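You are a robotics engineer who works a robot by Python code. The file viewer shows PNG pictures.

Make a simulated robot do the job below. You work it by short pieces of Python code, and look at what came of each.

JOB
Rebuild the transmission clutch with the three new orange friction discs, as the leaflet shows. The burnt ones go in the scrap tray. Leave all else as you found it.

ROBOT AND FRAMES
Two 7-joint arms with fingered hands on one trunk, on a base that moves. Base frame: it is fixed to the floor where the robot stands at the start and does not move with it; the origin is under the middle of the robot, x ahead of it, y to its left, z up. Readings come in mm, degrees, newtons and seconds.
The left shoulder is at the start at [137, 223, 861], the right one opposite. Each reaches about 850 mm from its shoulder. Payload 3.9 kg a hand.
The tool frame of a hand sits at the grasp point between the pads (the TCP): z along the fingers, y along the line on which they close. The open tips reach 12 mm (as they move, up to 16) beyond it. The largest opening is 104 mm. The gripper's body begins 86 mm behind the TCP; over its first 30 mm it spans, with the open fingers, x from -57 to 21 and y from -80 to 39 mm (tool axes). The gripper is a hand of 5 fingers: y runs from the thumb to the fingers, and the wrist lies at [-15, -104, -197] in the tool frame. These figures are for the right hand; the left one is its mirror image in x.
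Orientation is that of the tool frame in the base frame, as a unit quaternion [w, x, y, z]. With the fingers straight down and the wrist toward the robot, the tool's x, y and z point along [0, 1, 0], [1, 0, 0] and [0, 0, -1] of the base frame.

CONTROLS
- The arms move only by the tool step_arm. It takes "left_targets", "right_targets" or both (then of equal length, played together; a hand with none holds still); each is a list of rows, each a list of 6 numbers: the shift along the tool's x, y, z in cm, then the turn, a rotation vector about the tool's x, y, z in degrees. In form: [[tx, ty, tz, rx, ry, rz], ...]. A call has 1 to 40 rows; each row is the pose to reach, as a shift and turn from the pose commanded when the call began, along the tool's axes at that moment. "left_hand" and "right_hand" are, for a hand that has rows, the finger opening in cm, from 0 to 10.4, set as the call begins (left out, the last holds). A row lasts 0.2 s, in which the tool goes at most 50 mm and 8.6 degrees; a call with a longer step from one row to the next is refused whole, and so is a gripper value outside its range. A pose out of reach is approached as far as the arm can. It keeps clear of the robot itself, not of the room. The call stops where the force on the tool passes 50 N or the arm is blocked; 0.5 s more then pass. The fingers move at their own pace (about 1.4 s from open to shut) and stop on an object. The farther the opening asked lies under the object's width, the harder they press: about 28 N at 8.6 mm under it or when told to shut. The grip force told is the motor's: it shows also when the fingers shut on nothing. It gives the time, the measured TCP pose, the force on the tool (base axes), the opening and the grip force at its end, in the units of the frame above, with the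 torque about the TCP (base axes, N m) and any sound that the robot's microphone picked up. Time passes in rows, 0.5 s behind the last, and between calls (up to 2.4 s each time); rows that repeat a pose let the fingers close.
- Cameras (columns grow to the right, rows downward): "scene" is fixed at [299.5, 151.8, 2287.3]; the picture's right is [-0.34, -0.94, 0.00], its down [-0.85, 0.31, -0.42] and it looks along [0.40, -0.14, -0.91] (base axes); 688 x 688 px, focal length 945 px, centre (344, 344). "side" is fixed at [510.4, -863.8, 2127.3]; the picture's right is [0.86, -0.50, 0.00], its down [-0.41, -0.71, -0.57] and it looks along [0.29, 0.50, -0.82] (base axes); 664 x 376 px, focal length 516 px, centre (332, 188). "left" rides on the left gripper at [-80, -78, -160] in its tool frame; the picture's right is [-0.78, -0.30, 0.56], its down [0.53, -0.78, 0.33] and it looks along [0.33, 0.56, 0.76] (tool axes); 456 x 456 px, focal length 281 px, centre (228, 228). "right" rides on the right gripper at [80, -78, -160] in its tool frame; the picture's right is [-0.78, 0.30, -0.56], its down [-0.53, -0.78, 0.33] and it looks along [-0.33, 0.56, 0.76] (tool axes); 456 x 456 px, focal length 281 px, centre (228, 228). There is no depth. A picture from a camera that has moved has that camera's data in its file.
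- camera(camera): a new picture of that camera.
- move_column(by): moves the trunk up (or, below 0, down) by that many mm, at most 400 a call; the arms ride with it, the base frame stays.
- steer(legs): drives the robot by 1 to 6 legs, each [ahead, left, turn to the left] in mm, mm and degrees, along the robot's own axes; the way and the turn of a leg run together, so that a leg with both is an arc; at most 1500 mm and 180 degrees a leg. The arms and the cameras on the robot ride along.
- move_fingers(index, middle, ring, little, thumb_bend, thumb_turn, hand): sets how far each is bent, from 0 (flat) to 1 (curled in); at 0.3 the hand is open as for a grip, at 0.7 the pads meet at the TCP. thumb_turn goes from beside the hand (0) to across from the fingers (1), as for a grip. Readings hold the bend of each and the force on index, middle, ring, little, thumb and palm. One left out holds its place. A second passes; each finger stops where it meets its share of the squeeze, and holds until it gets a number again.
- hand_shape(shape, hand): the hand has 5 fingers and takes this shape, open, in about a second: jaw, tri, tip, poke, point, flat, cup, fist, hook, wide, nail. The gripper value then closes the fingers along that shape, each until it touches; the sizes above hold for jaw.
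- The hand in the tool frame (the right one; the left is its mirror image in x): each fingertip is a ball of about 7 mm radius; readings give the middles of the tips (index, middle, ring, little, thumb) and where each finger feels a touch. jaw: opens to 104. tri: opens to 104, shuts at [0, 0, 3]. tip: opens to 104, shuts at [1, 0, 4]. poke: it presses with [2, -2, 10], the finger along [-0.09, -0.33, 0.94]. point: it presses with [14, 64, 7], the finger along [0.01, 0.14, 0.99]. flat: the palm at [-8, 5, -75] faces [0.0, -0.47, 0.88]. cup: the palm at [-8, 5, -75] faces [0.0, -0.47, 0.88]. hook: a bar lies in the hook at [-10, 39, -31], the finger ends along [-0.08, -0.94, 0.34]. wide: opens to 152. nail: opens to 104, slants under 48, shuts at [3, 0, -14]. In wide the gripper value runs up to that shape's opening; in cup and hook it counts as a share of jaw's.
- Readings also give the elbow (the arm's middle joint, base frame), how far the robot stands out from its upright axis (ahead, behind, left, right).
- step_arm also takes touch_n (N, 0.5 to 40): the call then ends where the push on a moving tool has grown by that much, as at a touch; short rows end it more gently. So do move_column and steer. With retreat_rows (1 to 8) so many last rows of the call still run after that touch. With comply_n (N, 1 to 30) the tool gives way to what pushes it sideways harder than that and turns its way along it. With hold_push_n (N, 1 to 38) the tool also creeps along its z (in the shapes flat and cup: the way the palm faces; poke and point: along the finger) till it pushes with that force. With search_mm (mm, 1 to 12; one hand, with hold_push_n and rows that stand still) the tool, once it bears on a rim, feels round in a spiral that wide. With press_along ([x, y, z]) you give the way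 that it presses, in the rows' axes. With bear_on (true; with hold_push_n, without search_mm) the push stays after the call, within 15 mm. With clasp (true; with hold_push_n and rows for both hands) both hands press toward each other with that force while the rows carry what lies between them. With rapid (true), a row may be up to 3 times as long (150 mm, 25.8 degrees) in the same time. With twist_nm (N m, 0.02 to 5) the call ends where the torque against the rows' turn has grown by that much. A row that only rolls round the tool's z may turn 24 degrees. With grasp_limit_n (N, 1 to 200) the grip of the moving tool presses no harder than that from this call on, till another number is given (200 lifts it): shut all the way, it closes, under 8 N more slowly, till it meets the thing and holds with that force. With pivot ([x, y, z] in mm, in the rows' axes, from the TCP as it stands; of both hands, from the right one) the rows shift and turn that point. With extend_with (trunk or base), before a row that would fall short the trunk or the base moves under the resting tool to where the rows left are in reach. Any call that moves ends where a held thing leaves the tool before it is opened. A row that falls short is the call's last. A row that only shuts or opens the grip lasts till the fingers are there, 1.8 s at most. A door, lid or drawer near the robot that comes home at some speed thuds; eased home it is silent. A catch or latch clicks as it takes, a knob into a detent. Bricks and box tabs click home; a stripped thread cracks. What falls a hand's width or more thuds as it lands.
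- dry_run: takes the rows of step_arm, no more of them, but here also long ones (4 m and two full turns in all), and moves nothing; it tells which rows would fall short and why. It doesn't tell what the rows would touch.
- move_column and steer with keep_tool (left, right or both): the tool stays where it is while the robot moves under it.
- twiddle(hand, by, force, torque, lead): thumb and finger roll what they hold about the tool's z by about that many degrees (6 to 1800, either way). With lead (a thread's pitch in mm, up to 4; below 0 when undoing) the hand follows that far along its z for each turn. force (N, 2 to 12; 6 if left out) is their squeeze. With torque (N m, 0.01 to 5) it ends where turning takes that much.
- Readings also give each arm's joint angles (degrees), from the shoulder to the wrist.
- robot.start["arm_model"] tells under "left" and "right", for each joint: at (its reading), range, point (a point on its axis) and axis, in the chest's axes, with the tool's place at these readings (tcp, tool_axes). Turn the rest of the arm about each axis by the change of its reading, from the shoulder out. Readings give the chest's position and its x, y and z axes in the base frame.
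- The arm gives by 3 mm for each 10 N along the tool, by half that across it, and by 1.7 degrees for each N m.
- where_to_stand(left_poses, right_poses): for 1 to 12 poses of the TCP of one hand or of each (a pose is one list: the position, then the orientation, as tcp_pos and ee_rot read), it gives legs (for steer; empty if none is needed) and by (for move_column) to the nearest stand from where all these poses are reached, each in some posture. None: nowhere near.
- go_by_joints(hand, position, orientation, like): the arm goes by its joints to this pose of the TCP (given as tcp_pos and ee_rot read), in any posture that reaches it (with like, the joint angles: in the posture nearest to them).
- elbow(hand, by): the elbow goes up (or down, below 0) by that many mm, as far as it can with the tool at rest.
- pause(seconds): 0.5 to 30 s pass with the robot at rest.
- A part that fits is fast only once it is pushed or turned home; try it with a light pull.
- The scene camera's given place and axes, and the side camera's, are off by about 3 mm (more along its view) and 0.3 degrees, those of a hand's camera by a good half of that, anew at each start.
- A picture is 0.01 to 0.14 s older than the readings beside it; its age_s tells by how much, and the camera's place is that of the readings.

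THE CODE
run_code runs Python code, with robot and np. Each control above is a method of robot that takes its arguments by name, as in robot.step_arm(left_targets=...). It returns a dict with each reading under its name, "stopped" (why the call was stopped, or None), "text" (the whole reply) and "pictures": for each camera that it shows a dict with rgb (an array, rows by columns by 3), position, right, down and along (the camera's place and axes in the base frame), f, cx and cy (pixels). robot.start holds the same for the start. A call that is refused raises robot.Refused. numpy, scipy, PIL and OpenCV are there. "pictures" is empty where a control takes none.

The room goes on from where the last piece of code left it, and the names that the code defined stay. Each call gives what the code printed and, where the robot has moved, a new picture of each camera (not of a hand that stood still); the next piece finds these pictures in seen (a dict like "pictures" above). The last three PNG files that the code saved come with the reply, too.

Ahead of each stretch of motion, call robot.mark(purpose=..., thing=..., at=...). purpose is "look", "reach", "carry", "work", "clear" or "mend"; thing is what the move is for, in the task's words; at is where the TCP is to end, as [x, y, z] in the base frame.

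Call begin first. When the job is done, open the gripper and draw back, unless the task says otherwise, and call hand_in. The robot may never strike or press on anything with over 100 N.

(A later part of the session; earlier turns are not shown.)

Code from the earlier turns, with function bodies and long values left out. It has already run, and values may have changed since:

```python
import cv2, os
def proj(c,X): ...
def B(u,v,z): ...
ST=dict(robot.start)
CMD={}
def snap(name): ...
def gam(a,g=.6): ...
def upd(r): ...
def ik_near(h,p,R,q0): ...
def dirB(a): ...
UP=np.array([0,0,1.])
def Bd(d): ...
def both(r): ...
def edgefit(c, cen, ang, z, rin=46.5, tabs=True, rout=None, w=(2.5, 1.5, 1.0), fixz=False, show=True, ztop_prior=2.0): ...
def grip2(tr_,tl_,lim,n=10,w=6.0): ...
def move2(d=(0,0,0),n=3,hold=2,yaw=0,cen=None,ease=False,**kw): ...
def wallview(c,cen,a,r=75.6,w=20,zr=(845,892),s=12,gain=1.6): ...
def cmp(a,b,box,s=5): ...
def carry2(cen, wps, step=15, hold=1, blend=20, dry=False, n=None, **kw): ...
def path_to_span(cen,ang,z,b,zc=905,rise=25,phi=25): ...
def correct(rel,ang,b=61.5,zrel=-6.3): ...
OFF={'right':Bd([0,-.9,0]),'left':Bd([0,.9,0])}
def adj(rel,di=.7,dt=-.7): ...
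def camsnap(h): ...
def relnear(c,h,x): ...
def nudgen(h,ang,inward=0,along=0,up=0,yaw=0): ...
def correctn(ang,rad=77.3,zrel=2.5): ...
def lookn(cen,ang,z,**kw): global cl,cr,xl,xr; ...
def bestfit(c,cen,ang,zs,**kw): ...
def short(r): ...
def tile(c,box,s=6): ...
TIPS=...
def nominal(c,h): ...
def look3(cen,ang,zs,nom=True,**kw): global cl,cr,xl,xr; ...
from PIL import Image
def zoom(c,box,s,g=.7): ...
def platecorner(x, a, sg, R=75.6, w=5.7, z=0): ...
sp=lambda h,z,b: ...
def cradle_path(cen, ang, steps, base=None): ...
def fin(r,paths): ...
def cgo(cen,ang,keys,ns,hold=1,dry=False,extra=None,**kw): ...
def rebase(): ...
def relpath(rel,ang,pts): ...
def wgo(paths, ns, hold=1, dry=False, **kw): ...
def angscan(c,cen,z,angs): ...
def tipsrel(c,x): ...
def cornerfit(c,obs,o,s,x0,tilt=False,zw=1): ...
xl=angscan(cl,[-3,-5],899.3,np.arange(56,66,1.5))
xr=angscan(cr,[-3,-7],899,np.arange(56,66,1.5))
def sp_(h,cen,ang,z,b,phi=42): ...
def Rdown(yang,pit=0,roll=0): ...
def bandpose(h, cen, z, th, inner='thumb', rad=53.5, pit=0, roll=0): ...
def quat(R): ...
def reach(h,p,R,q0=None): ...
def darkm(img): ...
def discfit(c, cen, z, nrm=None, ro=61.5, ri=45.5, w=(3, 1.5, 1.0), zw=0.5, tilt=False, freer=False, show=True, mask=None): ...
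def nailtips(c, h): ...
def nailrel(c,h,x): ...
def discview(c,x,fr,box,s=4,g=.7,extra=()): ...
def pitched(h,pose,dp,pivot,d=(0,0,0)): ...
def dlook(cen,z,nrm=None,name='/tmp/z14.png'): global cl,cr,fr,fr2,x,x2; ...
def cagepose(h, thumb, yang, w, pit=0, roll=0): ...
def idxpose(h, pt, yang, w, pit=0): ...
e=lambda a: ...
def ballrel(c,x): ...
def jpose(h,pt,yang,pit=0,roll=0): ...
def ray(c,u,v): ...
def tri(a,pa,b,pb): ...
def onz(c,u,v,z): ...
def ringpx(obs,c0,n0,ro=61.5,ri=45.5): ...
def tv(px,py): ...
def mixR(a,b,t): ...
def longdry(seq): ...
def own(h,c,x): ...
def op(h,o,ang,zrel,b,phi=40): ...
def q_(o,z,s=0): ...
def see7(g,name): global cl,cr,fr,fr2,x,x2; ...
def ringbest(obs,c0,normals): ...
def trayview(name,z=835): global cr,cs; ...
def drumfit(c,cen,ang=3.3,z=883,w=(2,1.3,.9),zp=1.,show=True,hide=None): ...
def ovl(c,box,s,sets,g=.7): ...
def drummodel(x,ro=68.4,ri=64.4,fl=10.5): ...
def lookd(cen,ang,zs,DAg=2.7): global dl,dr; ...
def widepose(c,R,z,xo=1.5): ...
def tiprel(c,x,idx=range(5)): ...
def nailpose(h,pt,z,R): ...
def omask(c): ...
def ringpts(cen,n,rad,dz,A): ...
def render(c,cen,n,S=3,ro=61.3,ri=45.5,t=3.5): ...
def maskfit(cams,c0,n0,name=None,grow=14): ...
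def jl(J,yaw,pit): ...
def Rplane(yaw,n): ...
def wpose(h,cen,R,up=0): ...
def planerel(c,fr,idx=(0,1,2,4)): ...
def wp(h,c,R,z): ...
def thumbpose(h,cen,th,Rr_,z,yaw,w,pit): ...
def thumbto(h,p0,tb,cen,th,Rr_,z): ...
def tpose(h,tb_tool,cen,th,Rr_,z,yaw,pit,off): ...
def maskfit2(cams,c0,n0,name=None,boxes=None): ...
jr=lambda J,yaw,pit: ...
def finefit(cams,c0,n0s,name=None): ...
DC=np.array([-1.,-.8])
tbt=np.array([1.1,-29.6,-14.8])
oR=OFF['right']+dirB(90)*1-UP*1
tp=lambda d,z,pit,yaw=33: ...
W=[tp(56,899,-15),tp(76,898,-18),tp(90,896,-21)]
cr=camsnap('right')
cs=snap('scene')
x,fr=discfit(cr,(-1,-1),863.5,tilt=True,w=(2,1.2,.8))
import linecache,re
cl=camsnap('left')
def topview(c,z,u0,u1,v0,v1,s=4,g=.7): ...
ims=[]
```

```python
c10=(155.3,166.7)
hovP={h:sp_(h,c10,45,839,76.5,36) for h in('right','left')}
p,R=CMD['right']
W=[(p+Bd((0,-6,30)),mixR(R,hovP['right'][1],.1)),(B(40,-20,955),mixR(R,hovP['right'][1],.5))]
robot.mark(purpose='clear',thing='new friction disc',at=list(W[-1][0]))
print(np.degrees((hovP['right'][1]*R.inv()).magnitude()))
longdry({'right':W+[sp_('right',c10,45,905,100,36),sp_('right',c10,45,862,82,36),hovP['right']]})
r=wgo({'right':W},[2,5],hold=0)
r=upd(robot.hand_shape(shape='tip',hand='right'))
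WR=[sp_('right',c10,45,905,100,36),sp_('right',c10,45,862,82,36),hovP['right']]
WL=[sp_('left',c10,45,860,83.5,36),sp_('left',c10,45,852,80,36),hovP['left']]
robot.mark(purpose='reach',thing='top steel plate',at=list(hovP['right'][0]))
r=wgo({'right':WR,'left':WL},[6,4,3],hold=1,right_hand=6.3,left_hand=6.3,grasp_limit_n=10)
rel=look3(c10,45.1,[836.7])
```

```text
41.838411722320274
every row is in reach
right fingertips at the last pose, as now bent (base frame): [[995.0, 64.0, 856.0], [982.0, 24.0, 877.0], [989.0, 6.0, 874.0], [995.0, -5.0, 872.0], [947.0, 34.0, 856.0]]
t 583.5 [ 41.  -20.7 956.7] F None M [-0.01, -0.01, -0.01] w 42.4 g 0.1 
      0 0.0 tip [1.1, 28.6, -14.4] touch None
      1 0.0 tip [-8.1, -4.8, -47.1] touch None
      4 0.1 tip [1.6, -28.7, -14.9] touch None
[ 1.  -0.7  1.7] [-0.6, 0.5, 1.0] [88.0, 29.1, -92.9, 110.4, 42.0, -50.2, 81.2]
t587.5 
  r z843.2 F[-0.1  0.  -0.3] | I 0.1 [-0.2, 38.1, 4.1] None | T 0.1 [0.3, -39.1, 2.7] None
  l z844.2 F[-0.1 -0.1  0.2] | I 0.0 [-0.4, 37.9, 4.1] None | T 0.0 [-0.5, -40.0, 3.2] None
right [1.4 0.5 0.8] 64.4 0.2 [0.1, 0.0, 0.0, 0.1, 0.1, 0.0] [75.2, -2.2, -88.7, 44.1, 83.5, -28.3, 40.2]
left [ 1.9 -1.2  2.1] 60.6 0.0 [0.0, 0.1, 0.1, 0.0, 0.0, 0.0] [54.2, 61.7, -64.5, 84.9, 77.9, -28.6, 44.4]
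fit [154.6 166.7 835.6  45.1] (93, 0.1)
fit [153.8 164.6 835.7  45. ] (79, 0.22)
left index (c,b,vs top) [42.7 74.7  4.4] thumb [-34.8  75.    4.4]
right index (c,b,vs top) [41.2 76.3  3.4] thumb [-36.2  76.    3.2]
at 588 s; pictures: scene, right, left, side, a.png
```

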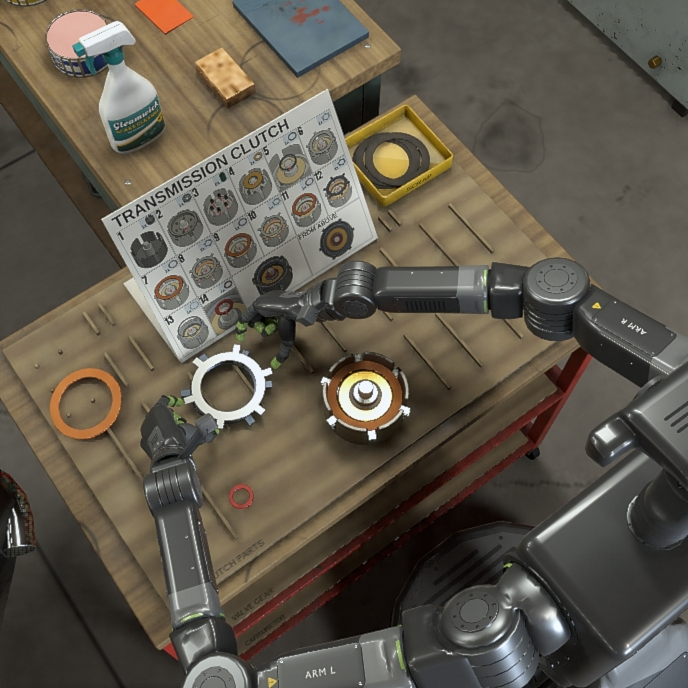

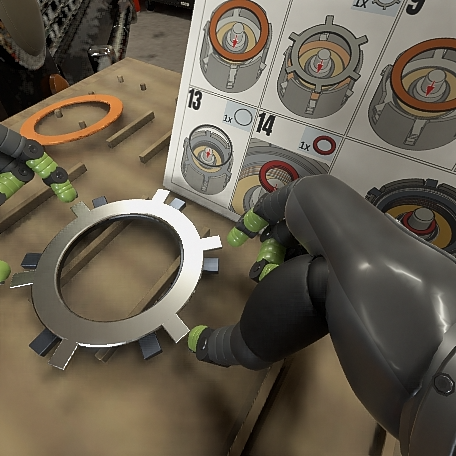

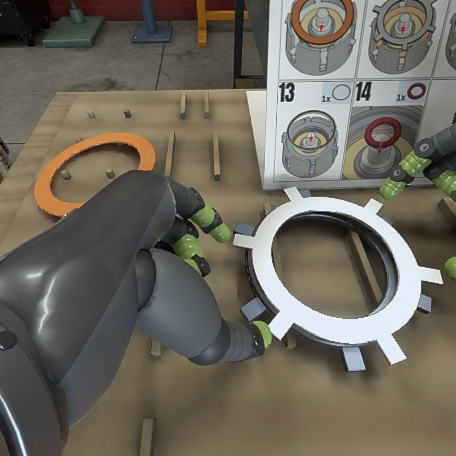

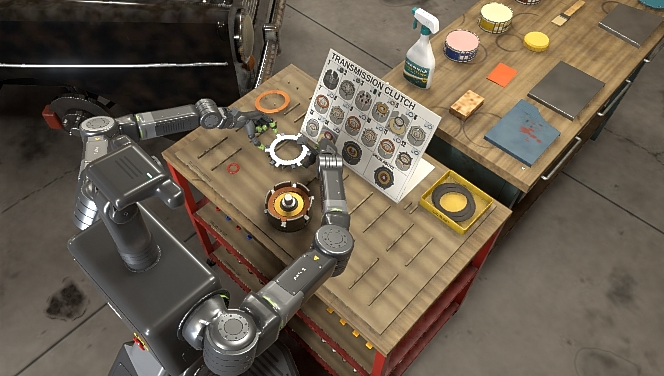

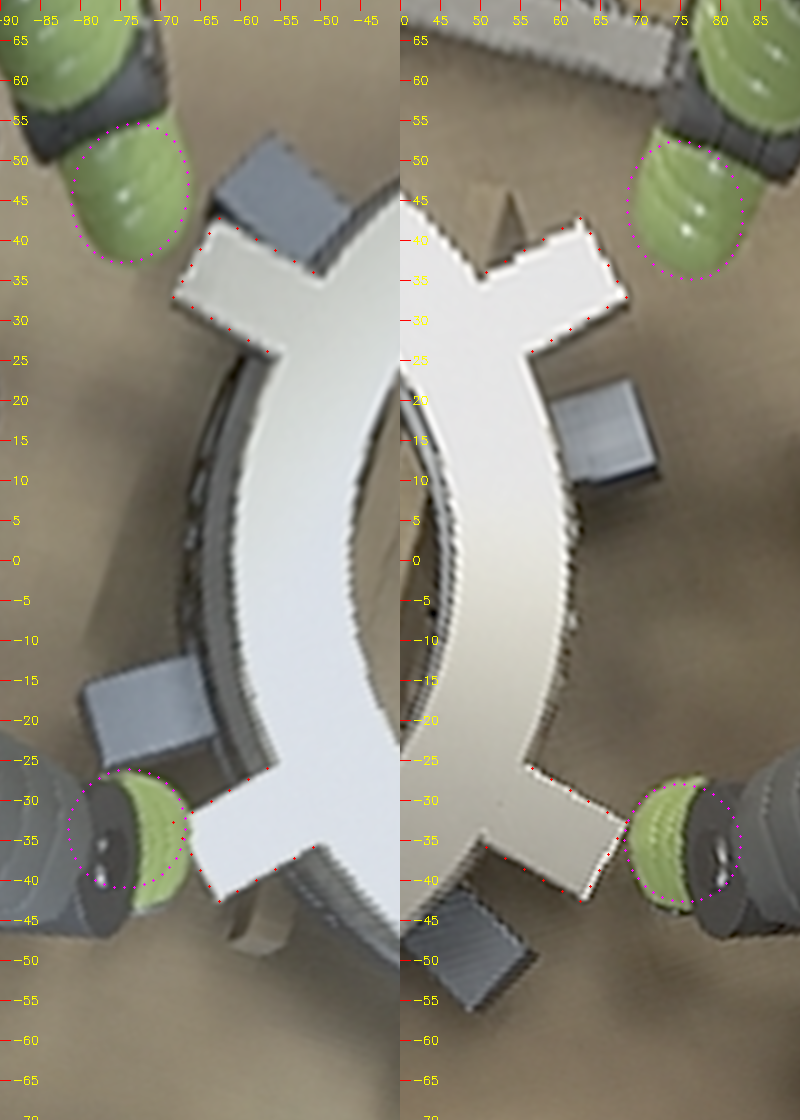

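```python
O={'right':own('right',cr,xr),'left':own('left',cl,xl)};print(O)
W={h:[op(h,O[h],45.05,-4,75,36),op(h,O[h],45.05,-11.3,71.3,36)] for h in O}
r=wgo(W,[3,3],hold=1)
rel=look3(c10,45.1,[836.2])
```

```text
{'right': array([153.06141531, 164.81235385, 835.70550668,  44.95950878]), 'left': array([151.16792555, 168.1806301 , 834.58149511,  45.09135814])}
t589.1 
  r z829.1 F[-0.3 -0.5  0. ] | I 0.0 [-0.2, 38.1, 4.1] None | T 0.0 [0.3, -39.1, 2.7] None
  l z827.0 F[-0.  -0.5 -0.8] | I 0.1 [-0.4, 37.9, 4.1] None | T 0.0 [-0.5, -40.0, 3.2] None
right [1.6 0.9 1.3] 64.4 0.0 [0.0, 0.1, 0.0, 0.0, 0.0, 0.1] [73.7, -3.2, -88.7, 42.7, 83.0, -27.2, 39.4]
left [ 2.5 -1.5  1.5] 60.6 0.2 [0.1, 0.1, 0.0, 0.1, 0.0, 0.1] [52.6, 60.8, -64.8, 84.3, 76.5, -26.8, 45.0]
fit [154.9 166.2 835.8  45. ] (92, 0.09)
fit [154.7 164.3 836.8  45.2] (90, 0.18)
left index (c,b,vs top) [ 38.6  70.6 -11.7] thumb [-38.8  70.9 -11.5]
right index (c,b,vs top) [ 38.5  72.2 -10.6] thumb [-38.9  71.8 -11. ]
at 589 s; pictures: scene, right, left, side, a.png
```

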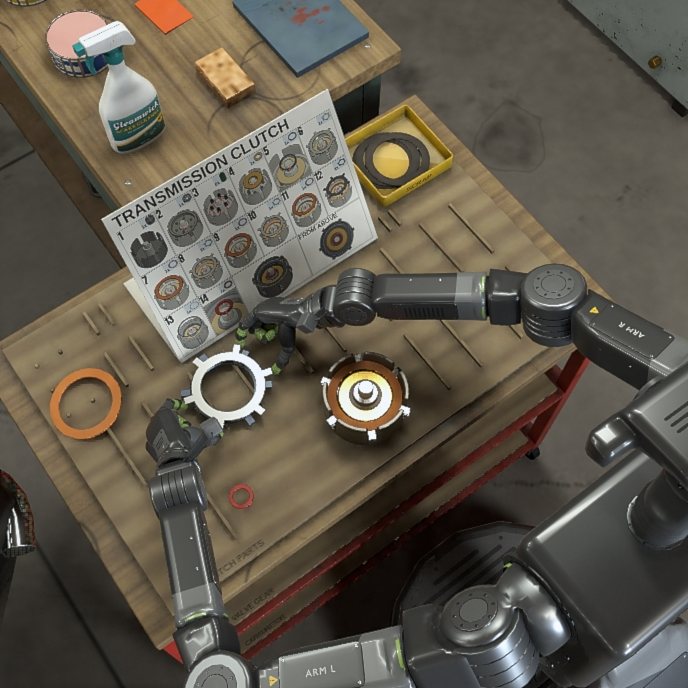

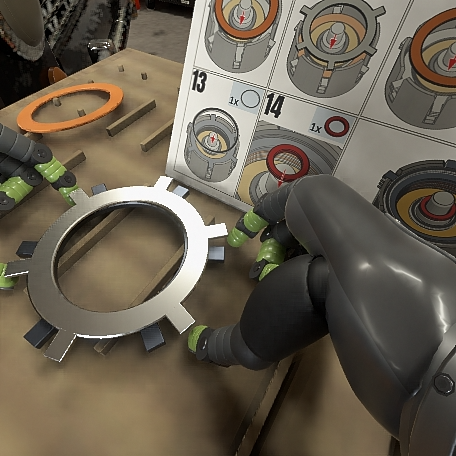

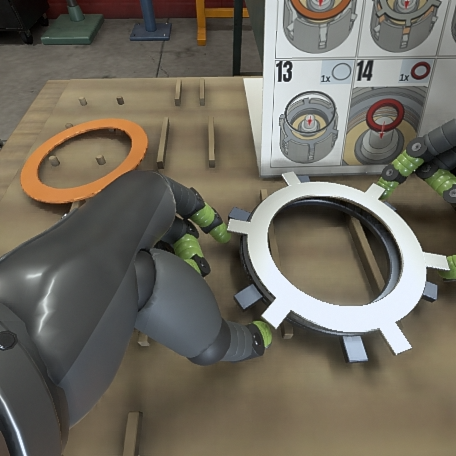

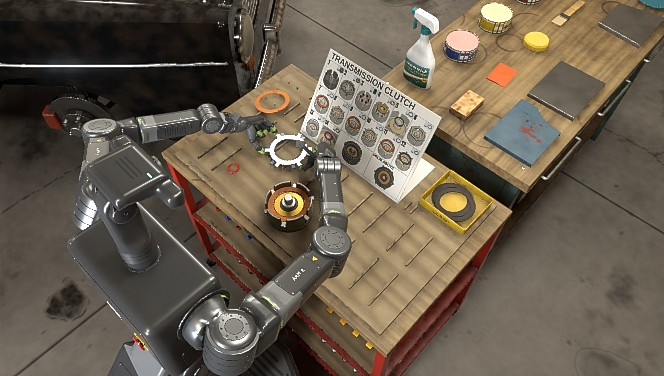

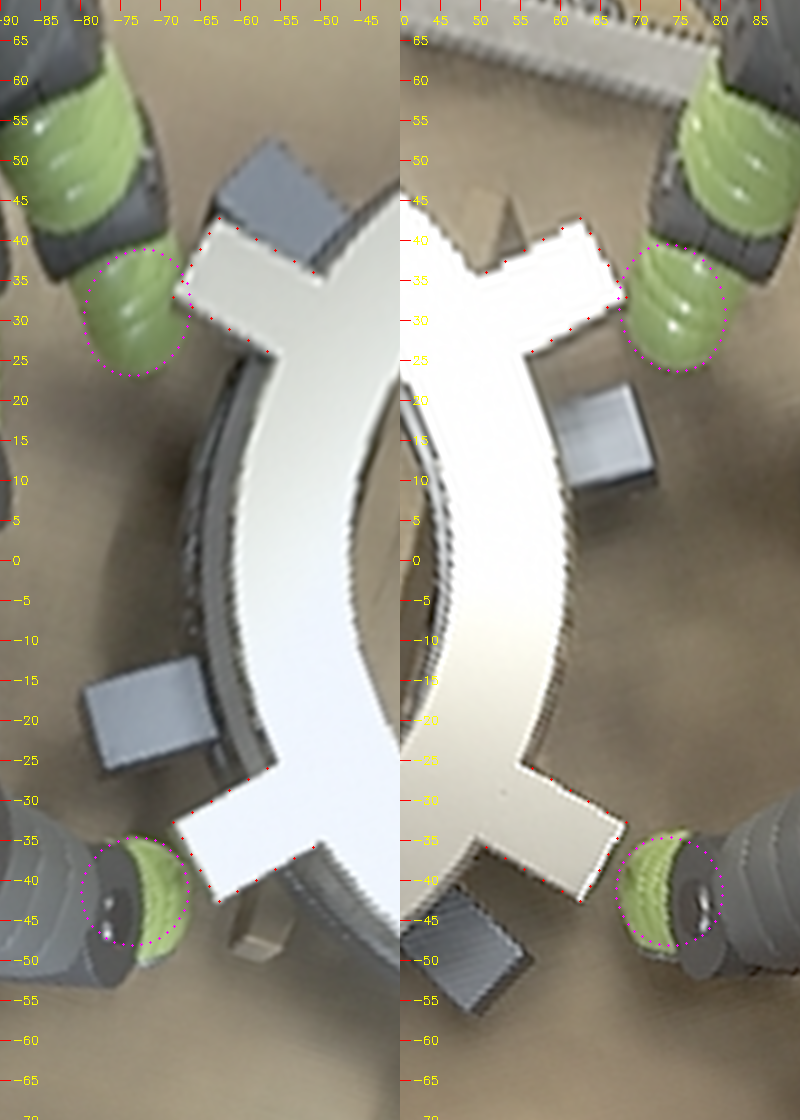

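```python
O={'right':own('right',cr,xr),'left':own('left',cl,xl)};print(O)
W={h:[op(h,O[h],45.1,z,b,ph) for b,z,ph in((68,-11.8,36),(65.8,-9.5,36),(64.6,-3,36),(64.3,6,36),(64,16,37))] for h in O}
robot.mark(purpose='carry',thing='top steel plate',at=list(W['right'][-1][0]))
r=wgo(W,[2,2,3,3,3],hold=1,grasp_limit_n=1)
rel=look3(c10,45.1,[863,865,867,869])
```

```text
{'right': array([152.95430071, 165.52550091, 835.21445926,  45.17406016]), 'left': array([151.04675971, 168.67546099, 834.89346887,  45.02430681])}
t592.0 
  r z855.1 F[ 0.6 -2.7 -1. ] | I 1.0 [0.0, 39.1, 3.8] [6.0, 37.6, -2.6] | T 1.3 [-0.5, -40.2, 2.6] [4.6, -38.1, -2.8]
  l z855.0 F[-1.7  3.  -0.4] | I 1.5 [0.4, 39.8, 4.0] [-5.5, 41.2, -5.5] | T 0.9 [1.0, -39.3, 4.5] [-5.9, -38.3, -4.5]
right [ 2.3 -0.5  0.4] 65.9 0.9 [1.0, 0.0, 0.0, 0.0, 1.3, 0.0] [75.9, -2.5, -88.3, 45.7, 81.1, -28.9, 43.7]
left [ 1.4 -0.7  1.5] 69.7 0.7 [1.5, 0.0, 0.0, 0.1, 0.9, 0.1] [54.2, 62.0, -63.4, 87.3, 75.4, -29.8, 48.2]
fit [153.7 167.5 867.   45.4] (80, 0.19)
fit [153.6 162.7 866.   45. ] (86, 0.36)
left index (c,b,vs top) [ 39.   63.6 -15.7] thumb [-38.4  64.3 -15.4]
right index (c,b,vs top) [ 39.9  64.4 -14.5] thumb [-37.5  64.2 -14.7]
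at 592 s; pictures: scene, right, left, side, a.png
```

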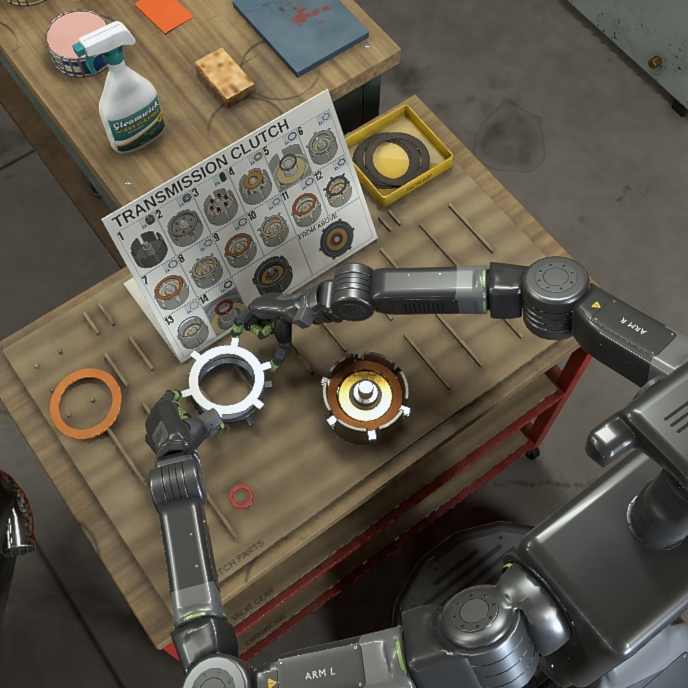

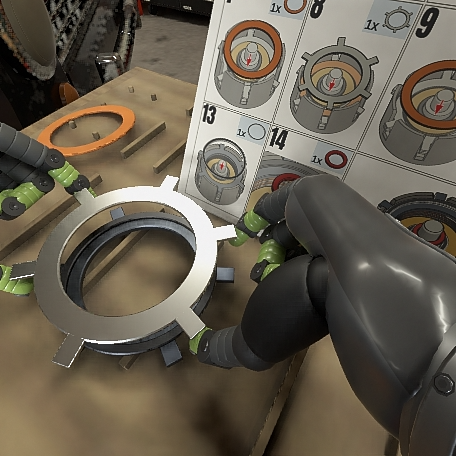

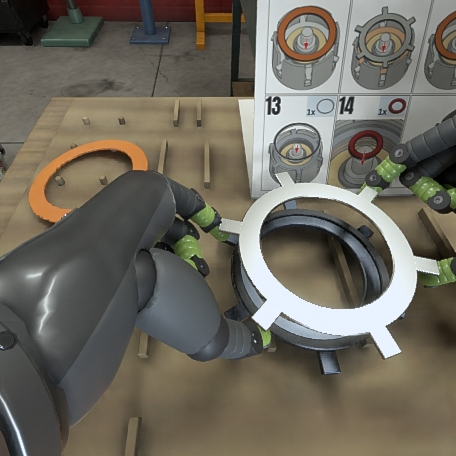

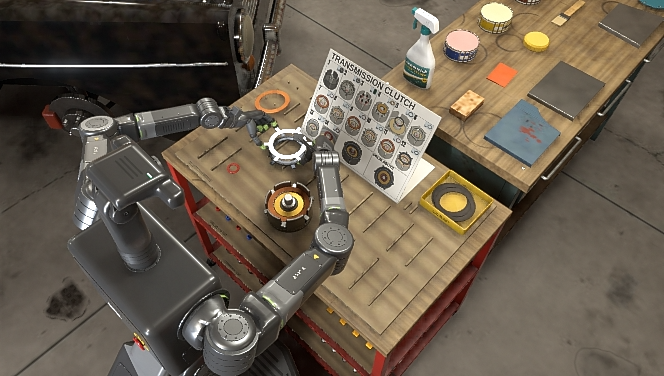

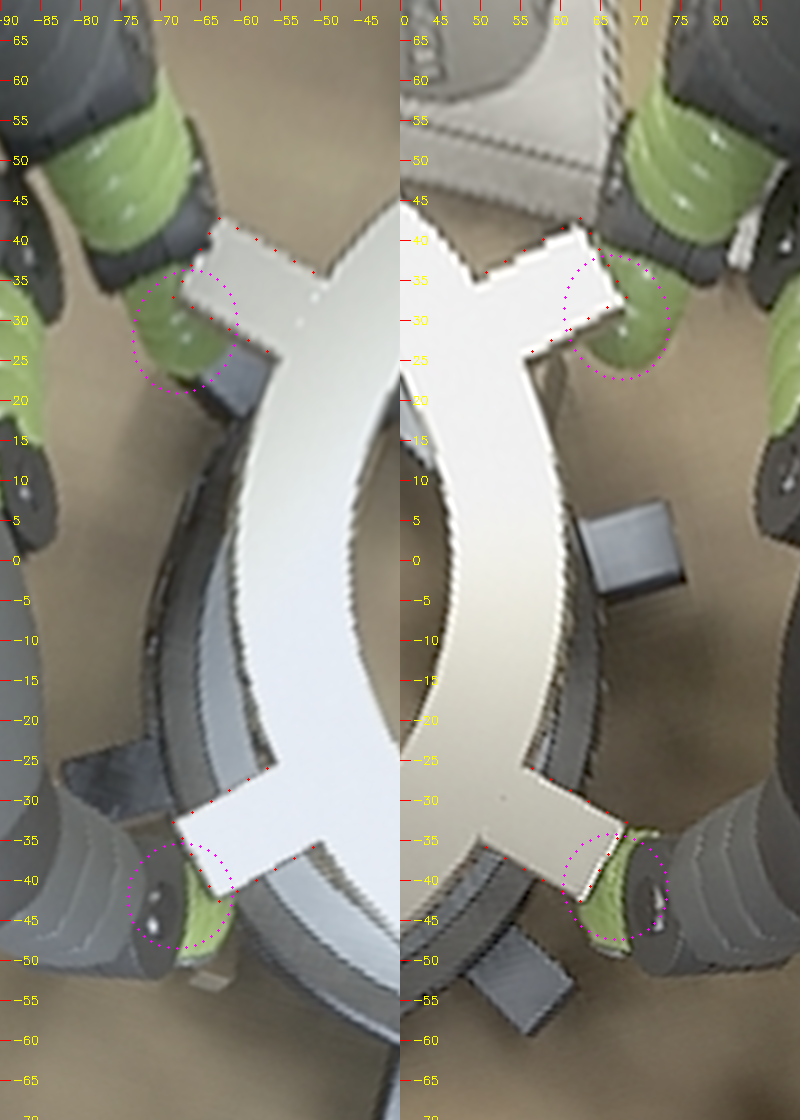

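```python
def qpath(h,P):
    q=np.array(ST[h+'_joint angles'],float);out=[]
    for p,R in P:
        q,e=ik_near(h,p,R,q);out.append(np.r_[q,e])
    return np.array(out)
cen10=(153.6,165.2)
for yw in(17.6,-42.4):
    keys=[(-8,-8,40,.06*yw,0,1),(-50,-55,66,.4*yw,-.3,2),(-139,-150,66,.93*yw,-.3,3),(-154.4,-166.2,43,yw,.5,3)]
    P=cgo(cen10,45.2,keys,[6,6,10,6],dry=True)
    for h in P: print(h);print(qpath(h,P[h])[[0,5,11,16,21,27]].round())
```

```text
28 every row is in reach
left fingertips at the last pose, as now bent (base frame): [[799.0, -8.0, 896.0], [738.0, -15.0, 930.0], [723.0, -6.0, 926.0], [713.0, 2.0, 923.0], [746.0, -67.0, 894.0]]
right fingertips at the last pose, as now bent (base frame): [[897.0, -94.0, 896.0], [900.0, -154.0, 930.0], [911.0, -167.0, 925.0], [920.0, -177.0, 922.0], [847.0, -155.0, 894.0]]
right
[[ 76.  -2. -87.  46.  83. -29.  42.   0.]
 [ 79.   2. -87.  53.  82. -32.  46.   0.]
 [ 80.  14. -86.  69.  86. -35.  43.   0.]
 [ 78.  25. -84.  83.  90. -36.  37.   0.]
 [ 76.  33. -83.  92.  94. -37.  31.   0.]
 [ 73.  36. -83.  94.  95. -36.  27.   0.]]
left
[[ 54.  62. -63.  88.  74. -30.  49.   0.]
 [ 56.  65. -62.  94.  71. -34.  57.   0.]
 [ 51.  68. -58. 114.  46. -43.  89.   0.]
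 [ 45.  65. -56. 130.  27. -59. 110.   0.]
 [ 42.  58. -58. 140.  16. -75. 119.   0.]
 [ 39.  54. -62. 141.   8. -79. 122.   0.]]
28 every row is in reach
left fingertips at the last pose, as now bent (base frame): [[876.0, -23.0, 896.0], [840.0, 26.0, 930.0], [840.0, 44.0, 926.0], [842.0, 56.0, 923.0], [798.0, -7.0, 894.0]]
right fingertips at the last pose, as now bent (base frame): [[850.0, -151.0, 896.0], [799.0, -183.0, 930.0], [793.0, -200.0, 925.0], [790.0, -212.0, 922.0], [772.0, -138.0, 894.0]]
right
[[ 76.  -2. -88.  46.  82. -29.  42.   0.]
 [ 80.   3. -90.  58.  73. -31.  60.   0.]
 [ 76.  17. -85.  91.  37. -50. 103.   0.]
 [ 71.  24. -84. 113.  22. -72. 122.   0.]
 [ 67.  27. -85. 126.  15. -88. 133.   0.]
 [ 64.  28. -88. 129.   9. -91. 136.   0.]]
left
[[ 54.  62. -63.  88.  74. -30.  49.   0.]
 [ 57.  64. -62.  90.  79. -34.  46.   0.]
 [ 58.  62. -59.  92.  95. -41.  27.   0.]
 [ 58.  59. -59.  94. 101. -45.  17.   0.]
 [ 58.  56. -59.  97. 103. -48.  13.   0.]
 [ 56.  54. -60.  97. 102. -47.  10.   0.]]
at 592 s; pictures: scene, side
```

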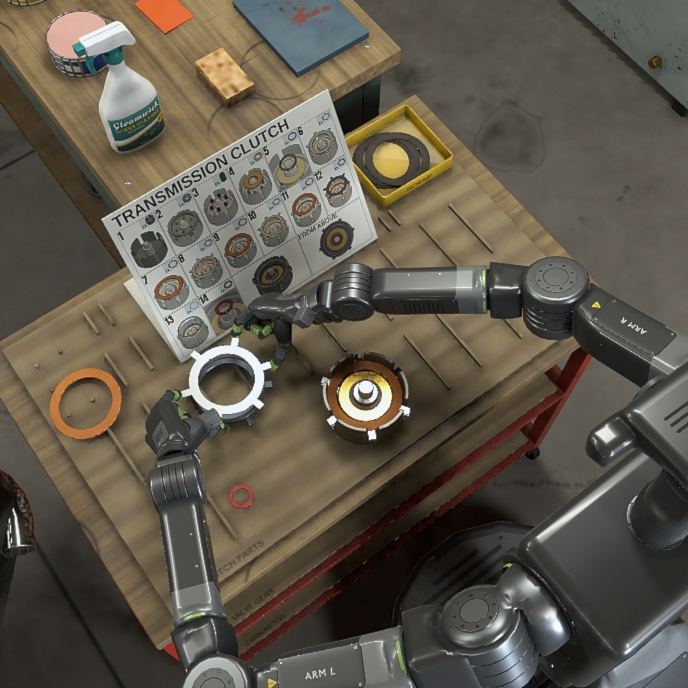

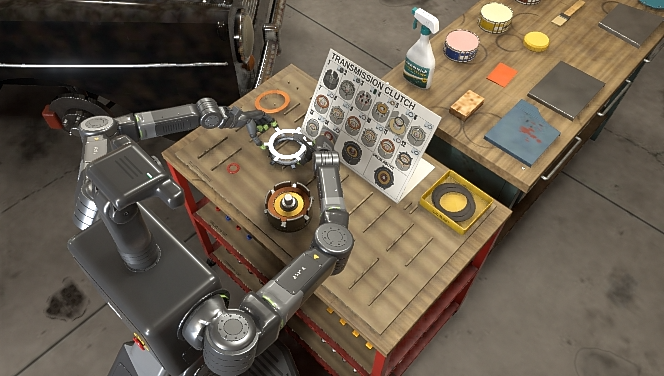

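```python
am=robot.start['arm_model']['left']
print([j['range'] for j in am['joints']] if isinstance(am,dict) and 'joints' in am else am)
yw=17.6
keys=[(-8,-8,40,.06*yw,0,1),(-50,-55,66,.4*yw,-.3,2),(-139,-150,66,.93*yw,-.3,3),(-154.4,-166.2,43,yw,.5,3),(-154.4,-166.2,15,yw,2,3),(-154.4,-166.2,12,yw,14,3),(-154.4,-166.2,28,yw,28,3)]
P=cgo(cen10,45.2,keys,[6,6,10,6,4,3,3],dry=True)
print(qpath('left',P['left'])[[27,31,34,37]].round())
```

```text
{'at': [143.36, 26.37, -57.76, 82.31, 75.54, -115.37, 49.98], 'range': [[-66.0, 170.0], [-23.0, 147.0], [-147.0, 147.0], [2.0, 144.0], [-164.0, 164.0], [-115.0, 115.0], [-172.0, 172.0]], 'point': [[37.2, 154.1, -0.4], [37.2, 223.6, -0.4], [89.6, 267.3, 70.4], [207.6, 354.1, 247.9], [205.8, 298.0, 329.3], [178.5, 155.9, 475.4], [228.0, 155.9, 451.5]], 'axis': [[-0.0003, -1.0, 0.0006], [-0.8042, 0.0006, 0.5943], [-0.5326, -0.4444, -0.7203], [0.8209, -0.4784, -0.3119], [0.1329, 0.6911, -0.7104], [-0.3329, -0.644, -0.6888], [-0.9004, 0.0002, 0.435]], 'slides': [False, False, False, False, False, False, False], 'tcp': [361.6, 140.8, 347.8], 'tool_axes': [[-0.0003, 1.0, -0.0011], [0.8893, 0.0008, 0.4574], [0.4574, -0.0008, -0.8893]]}
38 every row is in reach
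left fingertips at the last pose, as now bent (base frame): [[778.0, 9.0, 881.0], [718.0, 3.0, 915.0], [703.0, 12.0, 910.0], [693.0, 20.0, 908.0], [725.0, -50.0, 879.0]]
right fingertips at the last pose, as now bent (base frame): [[918.0, -112.0, 881.0], [921.0, -172.0, 915.0], [932.0, -185.0, 910.0], [941.0, -195.0, 907.0], [867.0, -173.0, 879.0]]
[[ 39.  54. -62. 141.   8. -79. 122.   0.]
 [ 35.  54. -64. 138.   3. -75. 123.   0.]
 [ 34.  57. -64. 139.   2. -73. 124.   0.]
 [ 34.  61. -62. 142.   5. -73. 125.   0.]]
at 592 s; pictures: scene, side
```

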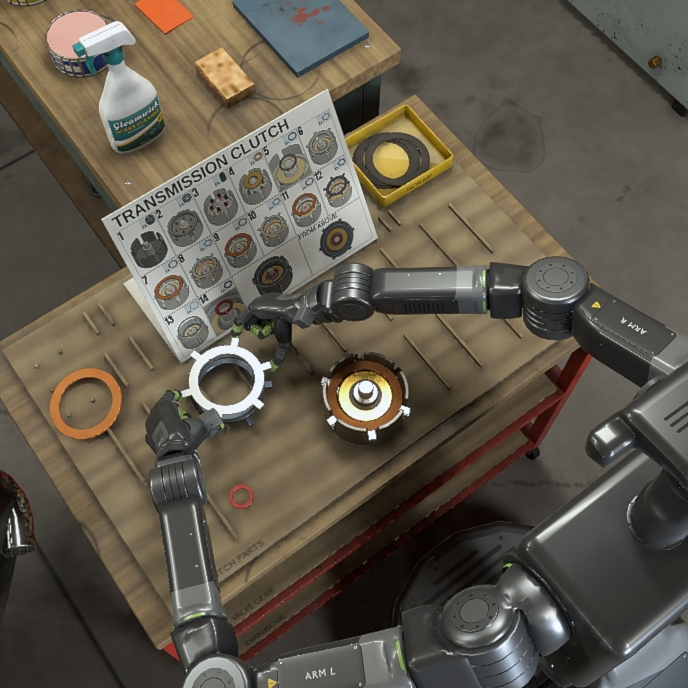

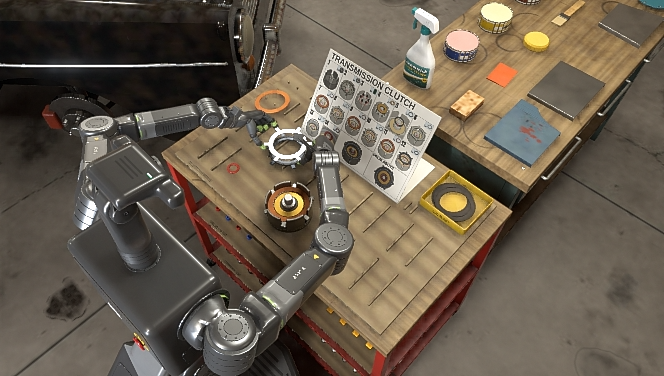

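```python
yw=-42.6
keys=[(-8,-8,40,.05*yw,0,1),(-50,-55,66,.36*yw,-.3,2),(-139,-150,66,.92*yw,-.4,3),(-154.8,-166.8,43,yw,.5,3)]
P=cgo(cen10,45.2,keys,[6,9,13,6],dry=True)
robot.mark(purpose='carry',thing='top steel plate',at=list(P['right'][-1][0]))
r=cgo(cen10,45.2,keys,[6,9,13,6],hold=1)
rel=lookd((-1,-1.5),2.7,[905,907,909,911])
```

```text
34 every row is in reach
left fingertips at the last pose, as now bent (base frame): [[876.0, -24.0, 896.0], [840.0, 26.0, 930.0], [840.0, 43.0, 926.0], [842.0, 55.0, 923.0], [798.0, -7.0, 894.0]]
right fingertips at the last pose, as now bent (base frame): [[849.0, -152.0, 895.0], [799.0, -184.0, 930.0], [792.0, -200.0, 925.0], [789.0, -213.0, 922.0], [771.0, -138.0, 894.0]]
t599.3 
  r z898.4 F[-0.4 -1.  -0.8] | I 0.5 [0.0, 39.1, 3.8] [5.5, 38.0, -0.1] | T 0.5 [0.1, -39.0, 2.5] [6.3, -38.9, -1.5]
  l z897.4 F[ 0.5  1.3 -0.4] | I 0.5 [0.4, 39.8, 4.0] [-7.3, 40.8, -4.8] | T 0.5 [0.1, -39.7, 4.2] [-5.7, -37.7, -5.5]
right [ 0.5 -0.3  0. ] 65.9 0.9 [0.5, 0.0, 0.1, 0.0, 0.5, 0.1] [67.5, 27.3, -92.0, 129.1, 10.9, -91.6, 140.3]
left [ 1.6 -0.7  0.4] 69.6 1.1 [0.5, 0.0, 0.1, 0.1, 0.5, 0.0] [55.2, 54.0, -59.5, 97.0, 103.0, -47.5, 9.2]
fit [-3.000e-01  1.400e+00  9.106e+02  1.700e+00] (82, 0.13)
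fit [-7.000e-01 -2.800e+00  9.076e+02  2.000e+00] (89, 0.16)
left index (c,b,vs top) [ 40.   64.8 -14.7] thumb [-37.4  63.7 -15.2]
right index (c,b,vs top) [ 38.9  65.4 -12.3] thumb [-38.5  66.  -12.3]
drum [ -1.1  -0.9 882.2   2.7] n 34 mad 0.28
drum [-4.000e-01 -3.000e+00  8.832e+02  2.300e+00] n 25 mad 0.19
drum minus plate L [ -0.8  -2.3 -28.3   1. ] R [  0.3  -0.2 -24.4   0.3]
at 599 s; pictures: scene, right, left, side, a.png
```

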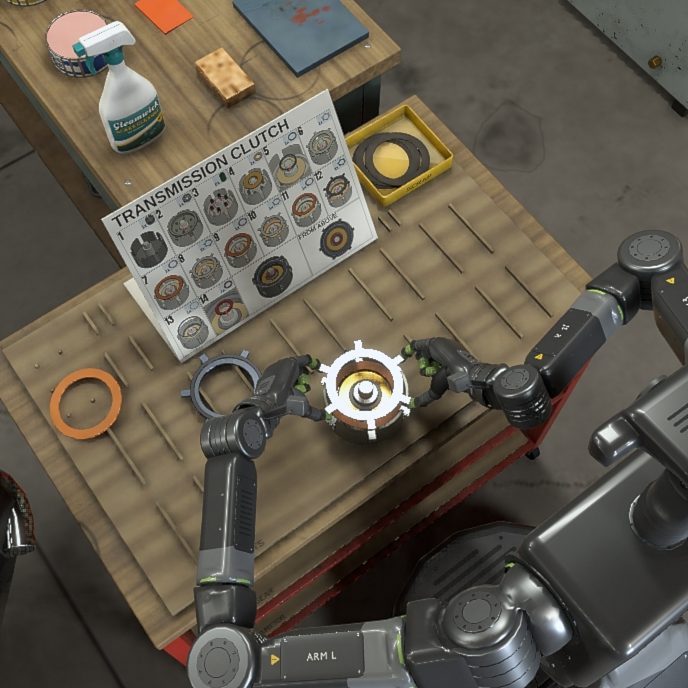

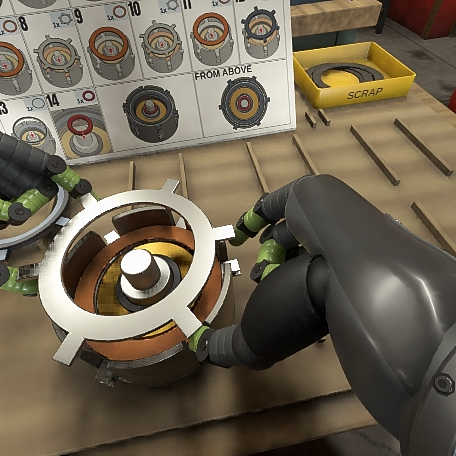

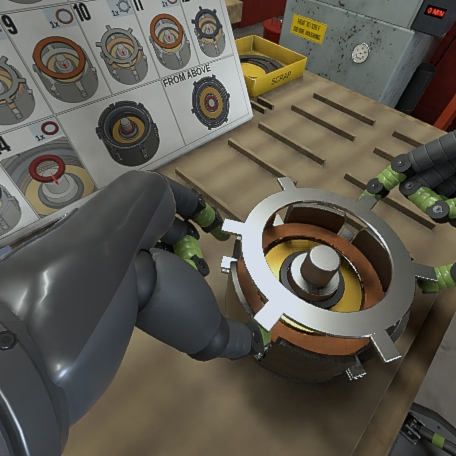

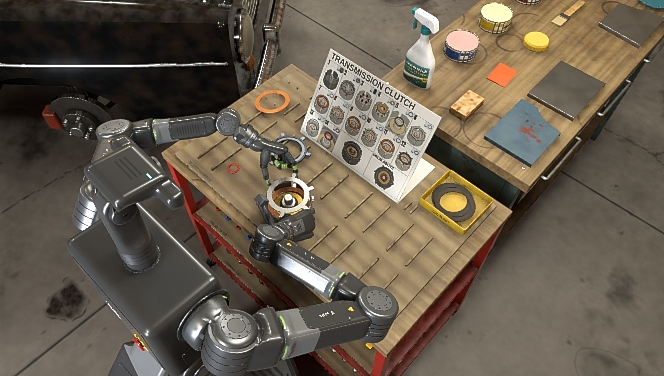

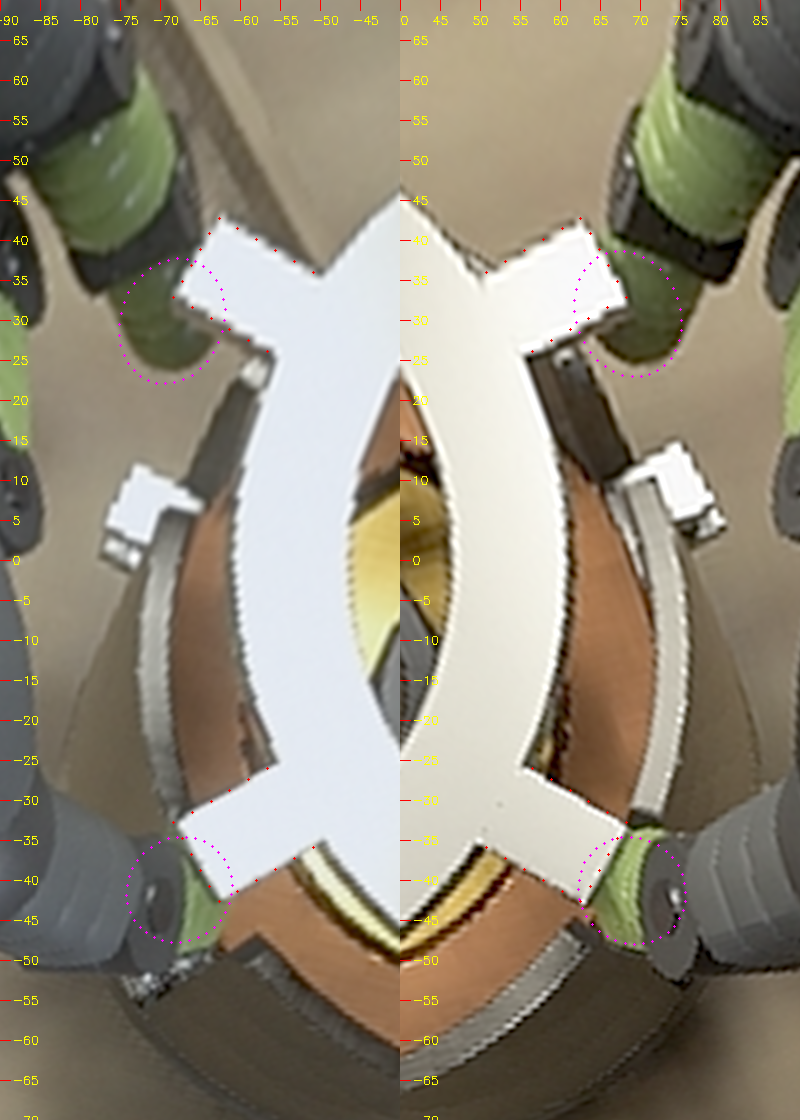

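```python
keys=[(-.3,-1.3,-6,.65,.7,0),(-.3,-1.3,-15,.65,1.0,0),(-.3,-1.3,-25,.65,1.2,0)]
robot.mark(purpose='carry',thing='top steel plate',at=list(CMD['right'][0]+Bd((-.3,-1.3,-25))))
r=cgo((-.5,-.7),1.9,keys,[3,3,3],hold=0,touch_n=3.5)
cl=camsnap('left');cr=camsnap('right')
Image.fromarray(np.hstack([zoom(cl,(196,110,456,400),3),zoom(cr,(0,110,260,400),3)])).save('/tmp/k65.png')
```

```text
t602.2 
  r z874.3 F[-0.1 -1.1 -1. ] | I 0.4 [0.0, 39.1, 3.8] [6.0, 36.6, 0.2] | T 0.8 [0.1, -39.0, 2.5] [6.4, -37.6, -0.9]
  l z874.8 F[ 1.4  0.8 -0.9] | I 0.8 [0.4, 39.8, 4.0] [-5.9, 39.6, -2.4] | T 0.5 [0.1, -39.7, 4.2] [-6.2, -38.4, -3.3]
right [ 0.8 -0.3  0.2] 65.9 1.4 [0.4, 0.0, 0.1, 0.0, 0.8, 0.0] [65.5, 28.4, -94.9, 127.3, 6.9, -87.9, 141.5]
left [ 1.7 -1.1  1.8] 69.6 1.4 [0.8, 0.0, 0.0, 0.0, 0.5, 0.0] [53.5, 53.6, -61.2, 95.7, 103.3, -44.7, 7.0]
at 602 s; pictures: scene, right, left, side, k65.png
```

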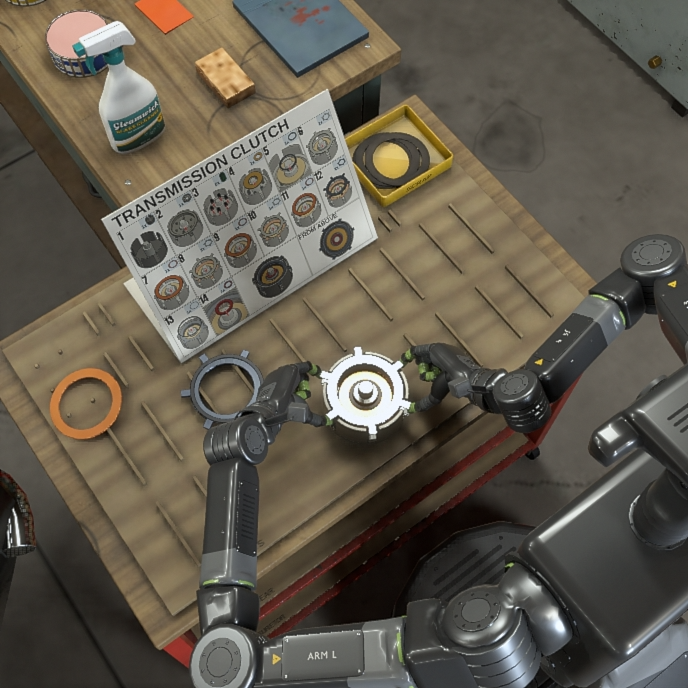

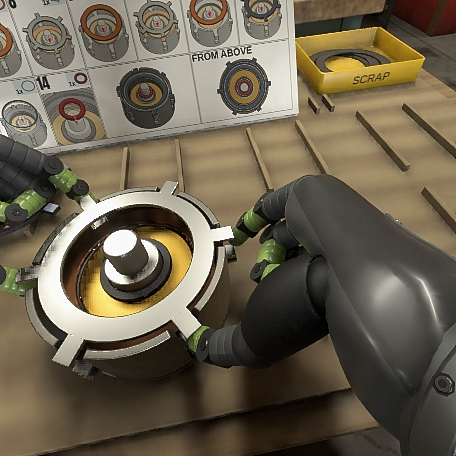

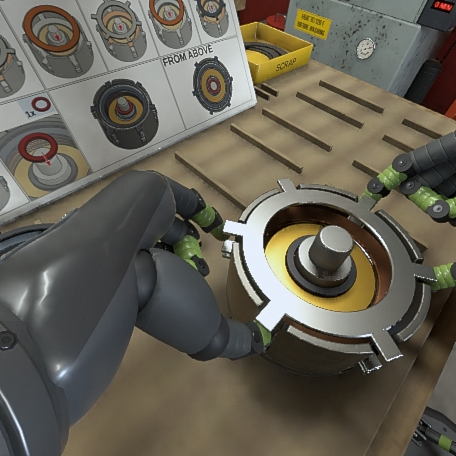

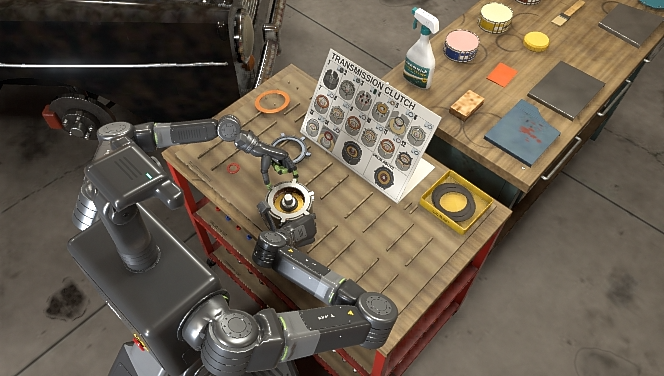

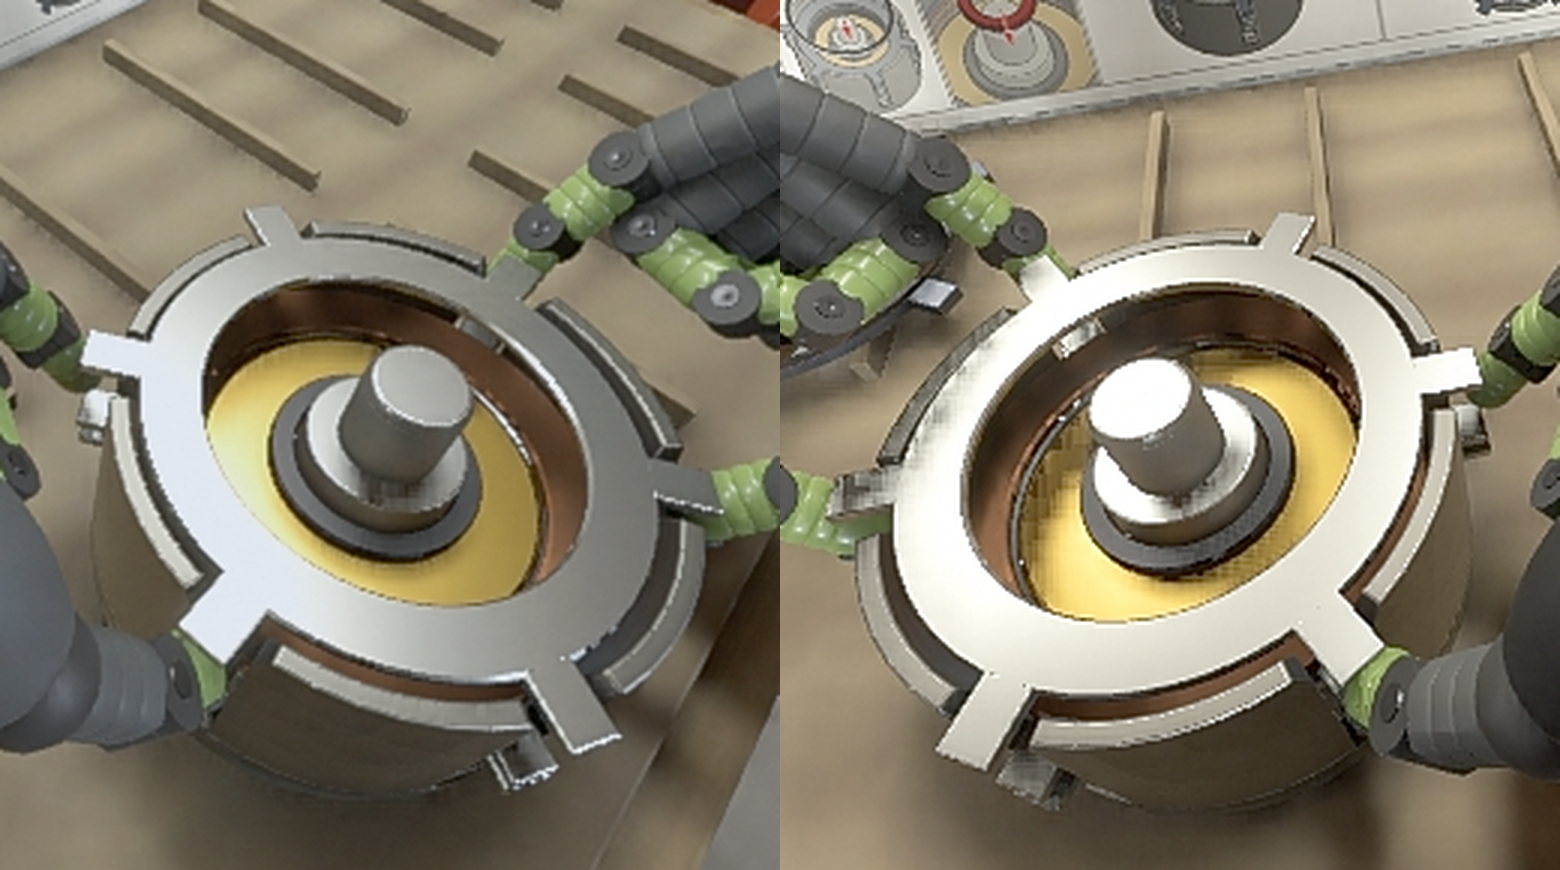

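```python
keys=[(0,0,-2.5,0,1.3,0),(0,0,-5,0,5,0),(0,0,-5.5,0,11,0),(0,0,8,0,24,0)]
robot.mark(purpose='clear',thing='top steel plate',at=list(CMD['right'][0]+24*dirB(-117)+8*UP))
r=cgo((-.8,-2),2.5,keys,[2,3,3,3],hold=0,extra={'left':1.2*dirB(62.5)},right_hand=6.9,left_hand=6.8)
cl=camsnap('left');cr=camsnap('right')
Image.fromarray(np.hstack([zoom(cl,(196,110,456,400),3),zoom(cr,(0,110,260,400),3)])).save('/tmp/k66.png')
xl=edgefit(cl,(-1,0),2.7,866.5);xr=edgefit(cr,(-1,-2),2.7,866.5)
```

```text
t604.1 stopped in row 8 (left hand): the held thing left the tool; the commanded pose is now the measured one
  r z866.9 F[-1.  -0.5  0.8] | I 0.1 [0.3, 42.4, 3.3] None | T 0.1 [-0.1, -42.3, 2.5] None
  l z869.0 F[ 0.1  0.9 -0.3] | I 0.0 [-0.1, 39.5, 3.4] None | T 0.0 [0.4, -42.6, 3.3] None
right [  8.5  16.1 -14.3] 70.8 1.2 [0.1, 0.0, 0.0, 0.0, 0.1, 0.0] [64.5, 29.4, -95.4, 127.7, 5.6, -87.3, 141.7]
left [ -7.7 -16.6 -12.3] 67.2 1.3 [0.0, 0.1, 0.0, 0.0, 0.0, 0.0] [52.7, 53.5, -60.6, 94.1, 104.4, -45.2, 4.7]
fit u,v,z,ang [-7.200e-01 -4.200e-01  8.675e+02  2.490e+00] n 93 mad 0.16
fit u,v,z,ang [-4.2000e-01 -3.2700e+00  8.6583e+02  2.6400e+00] n 93 mad 0.16
at 604 s; pictures: scene, right, left, side, k66.png
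```

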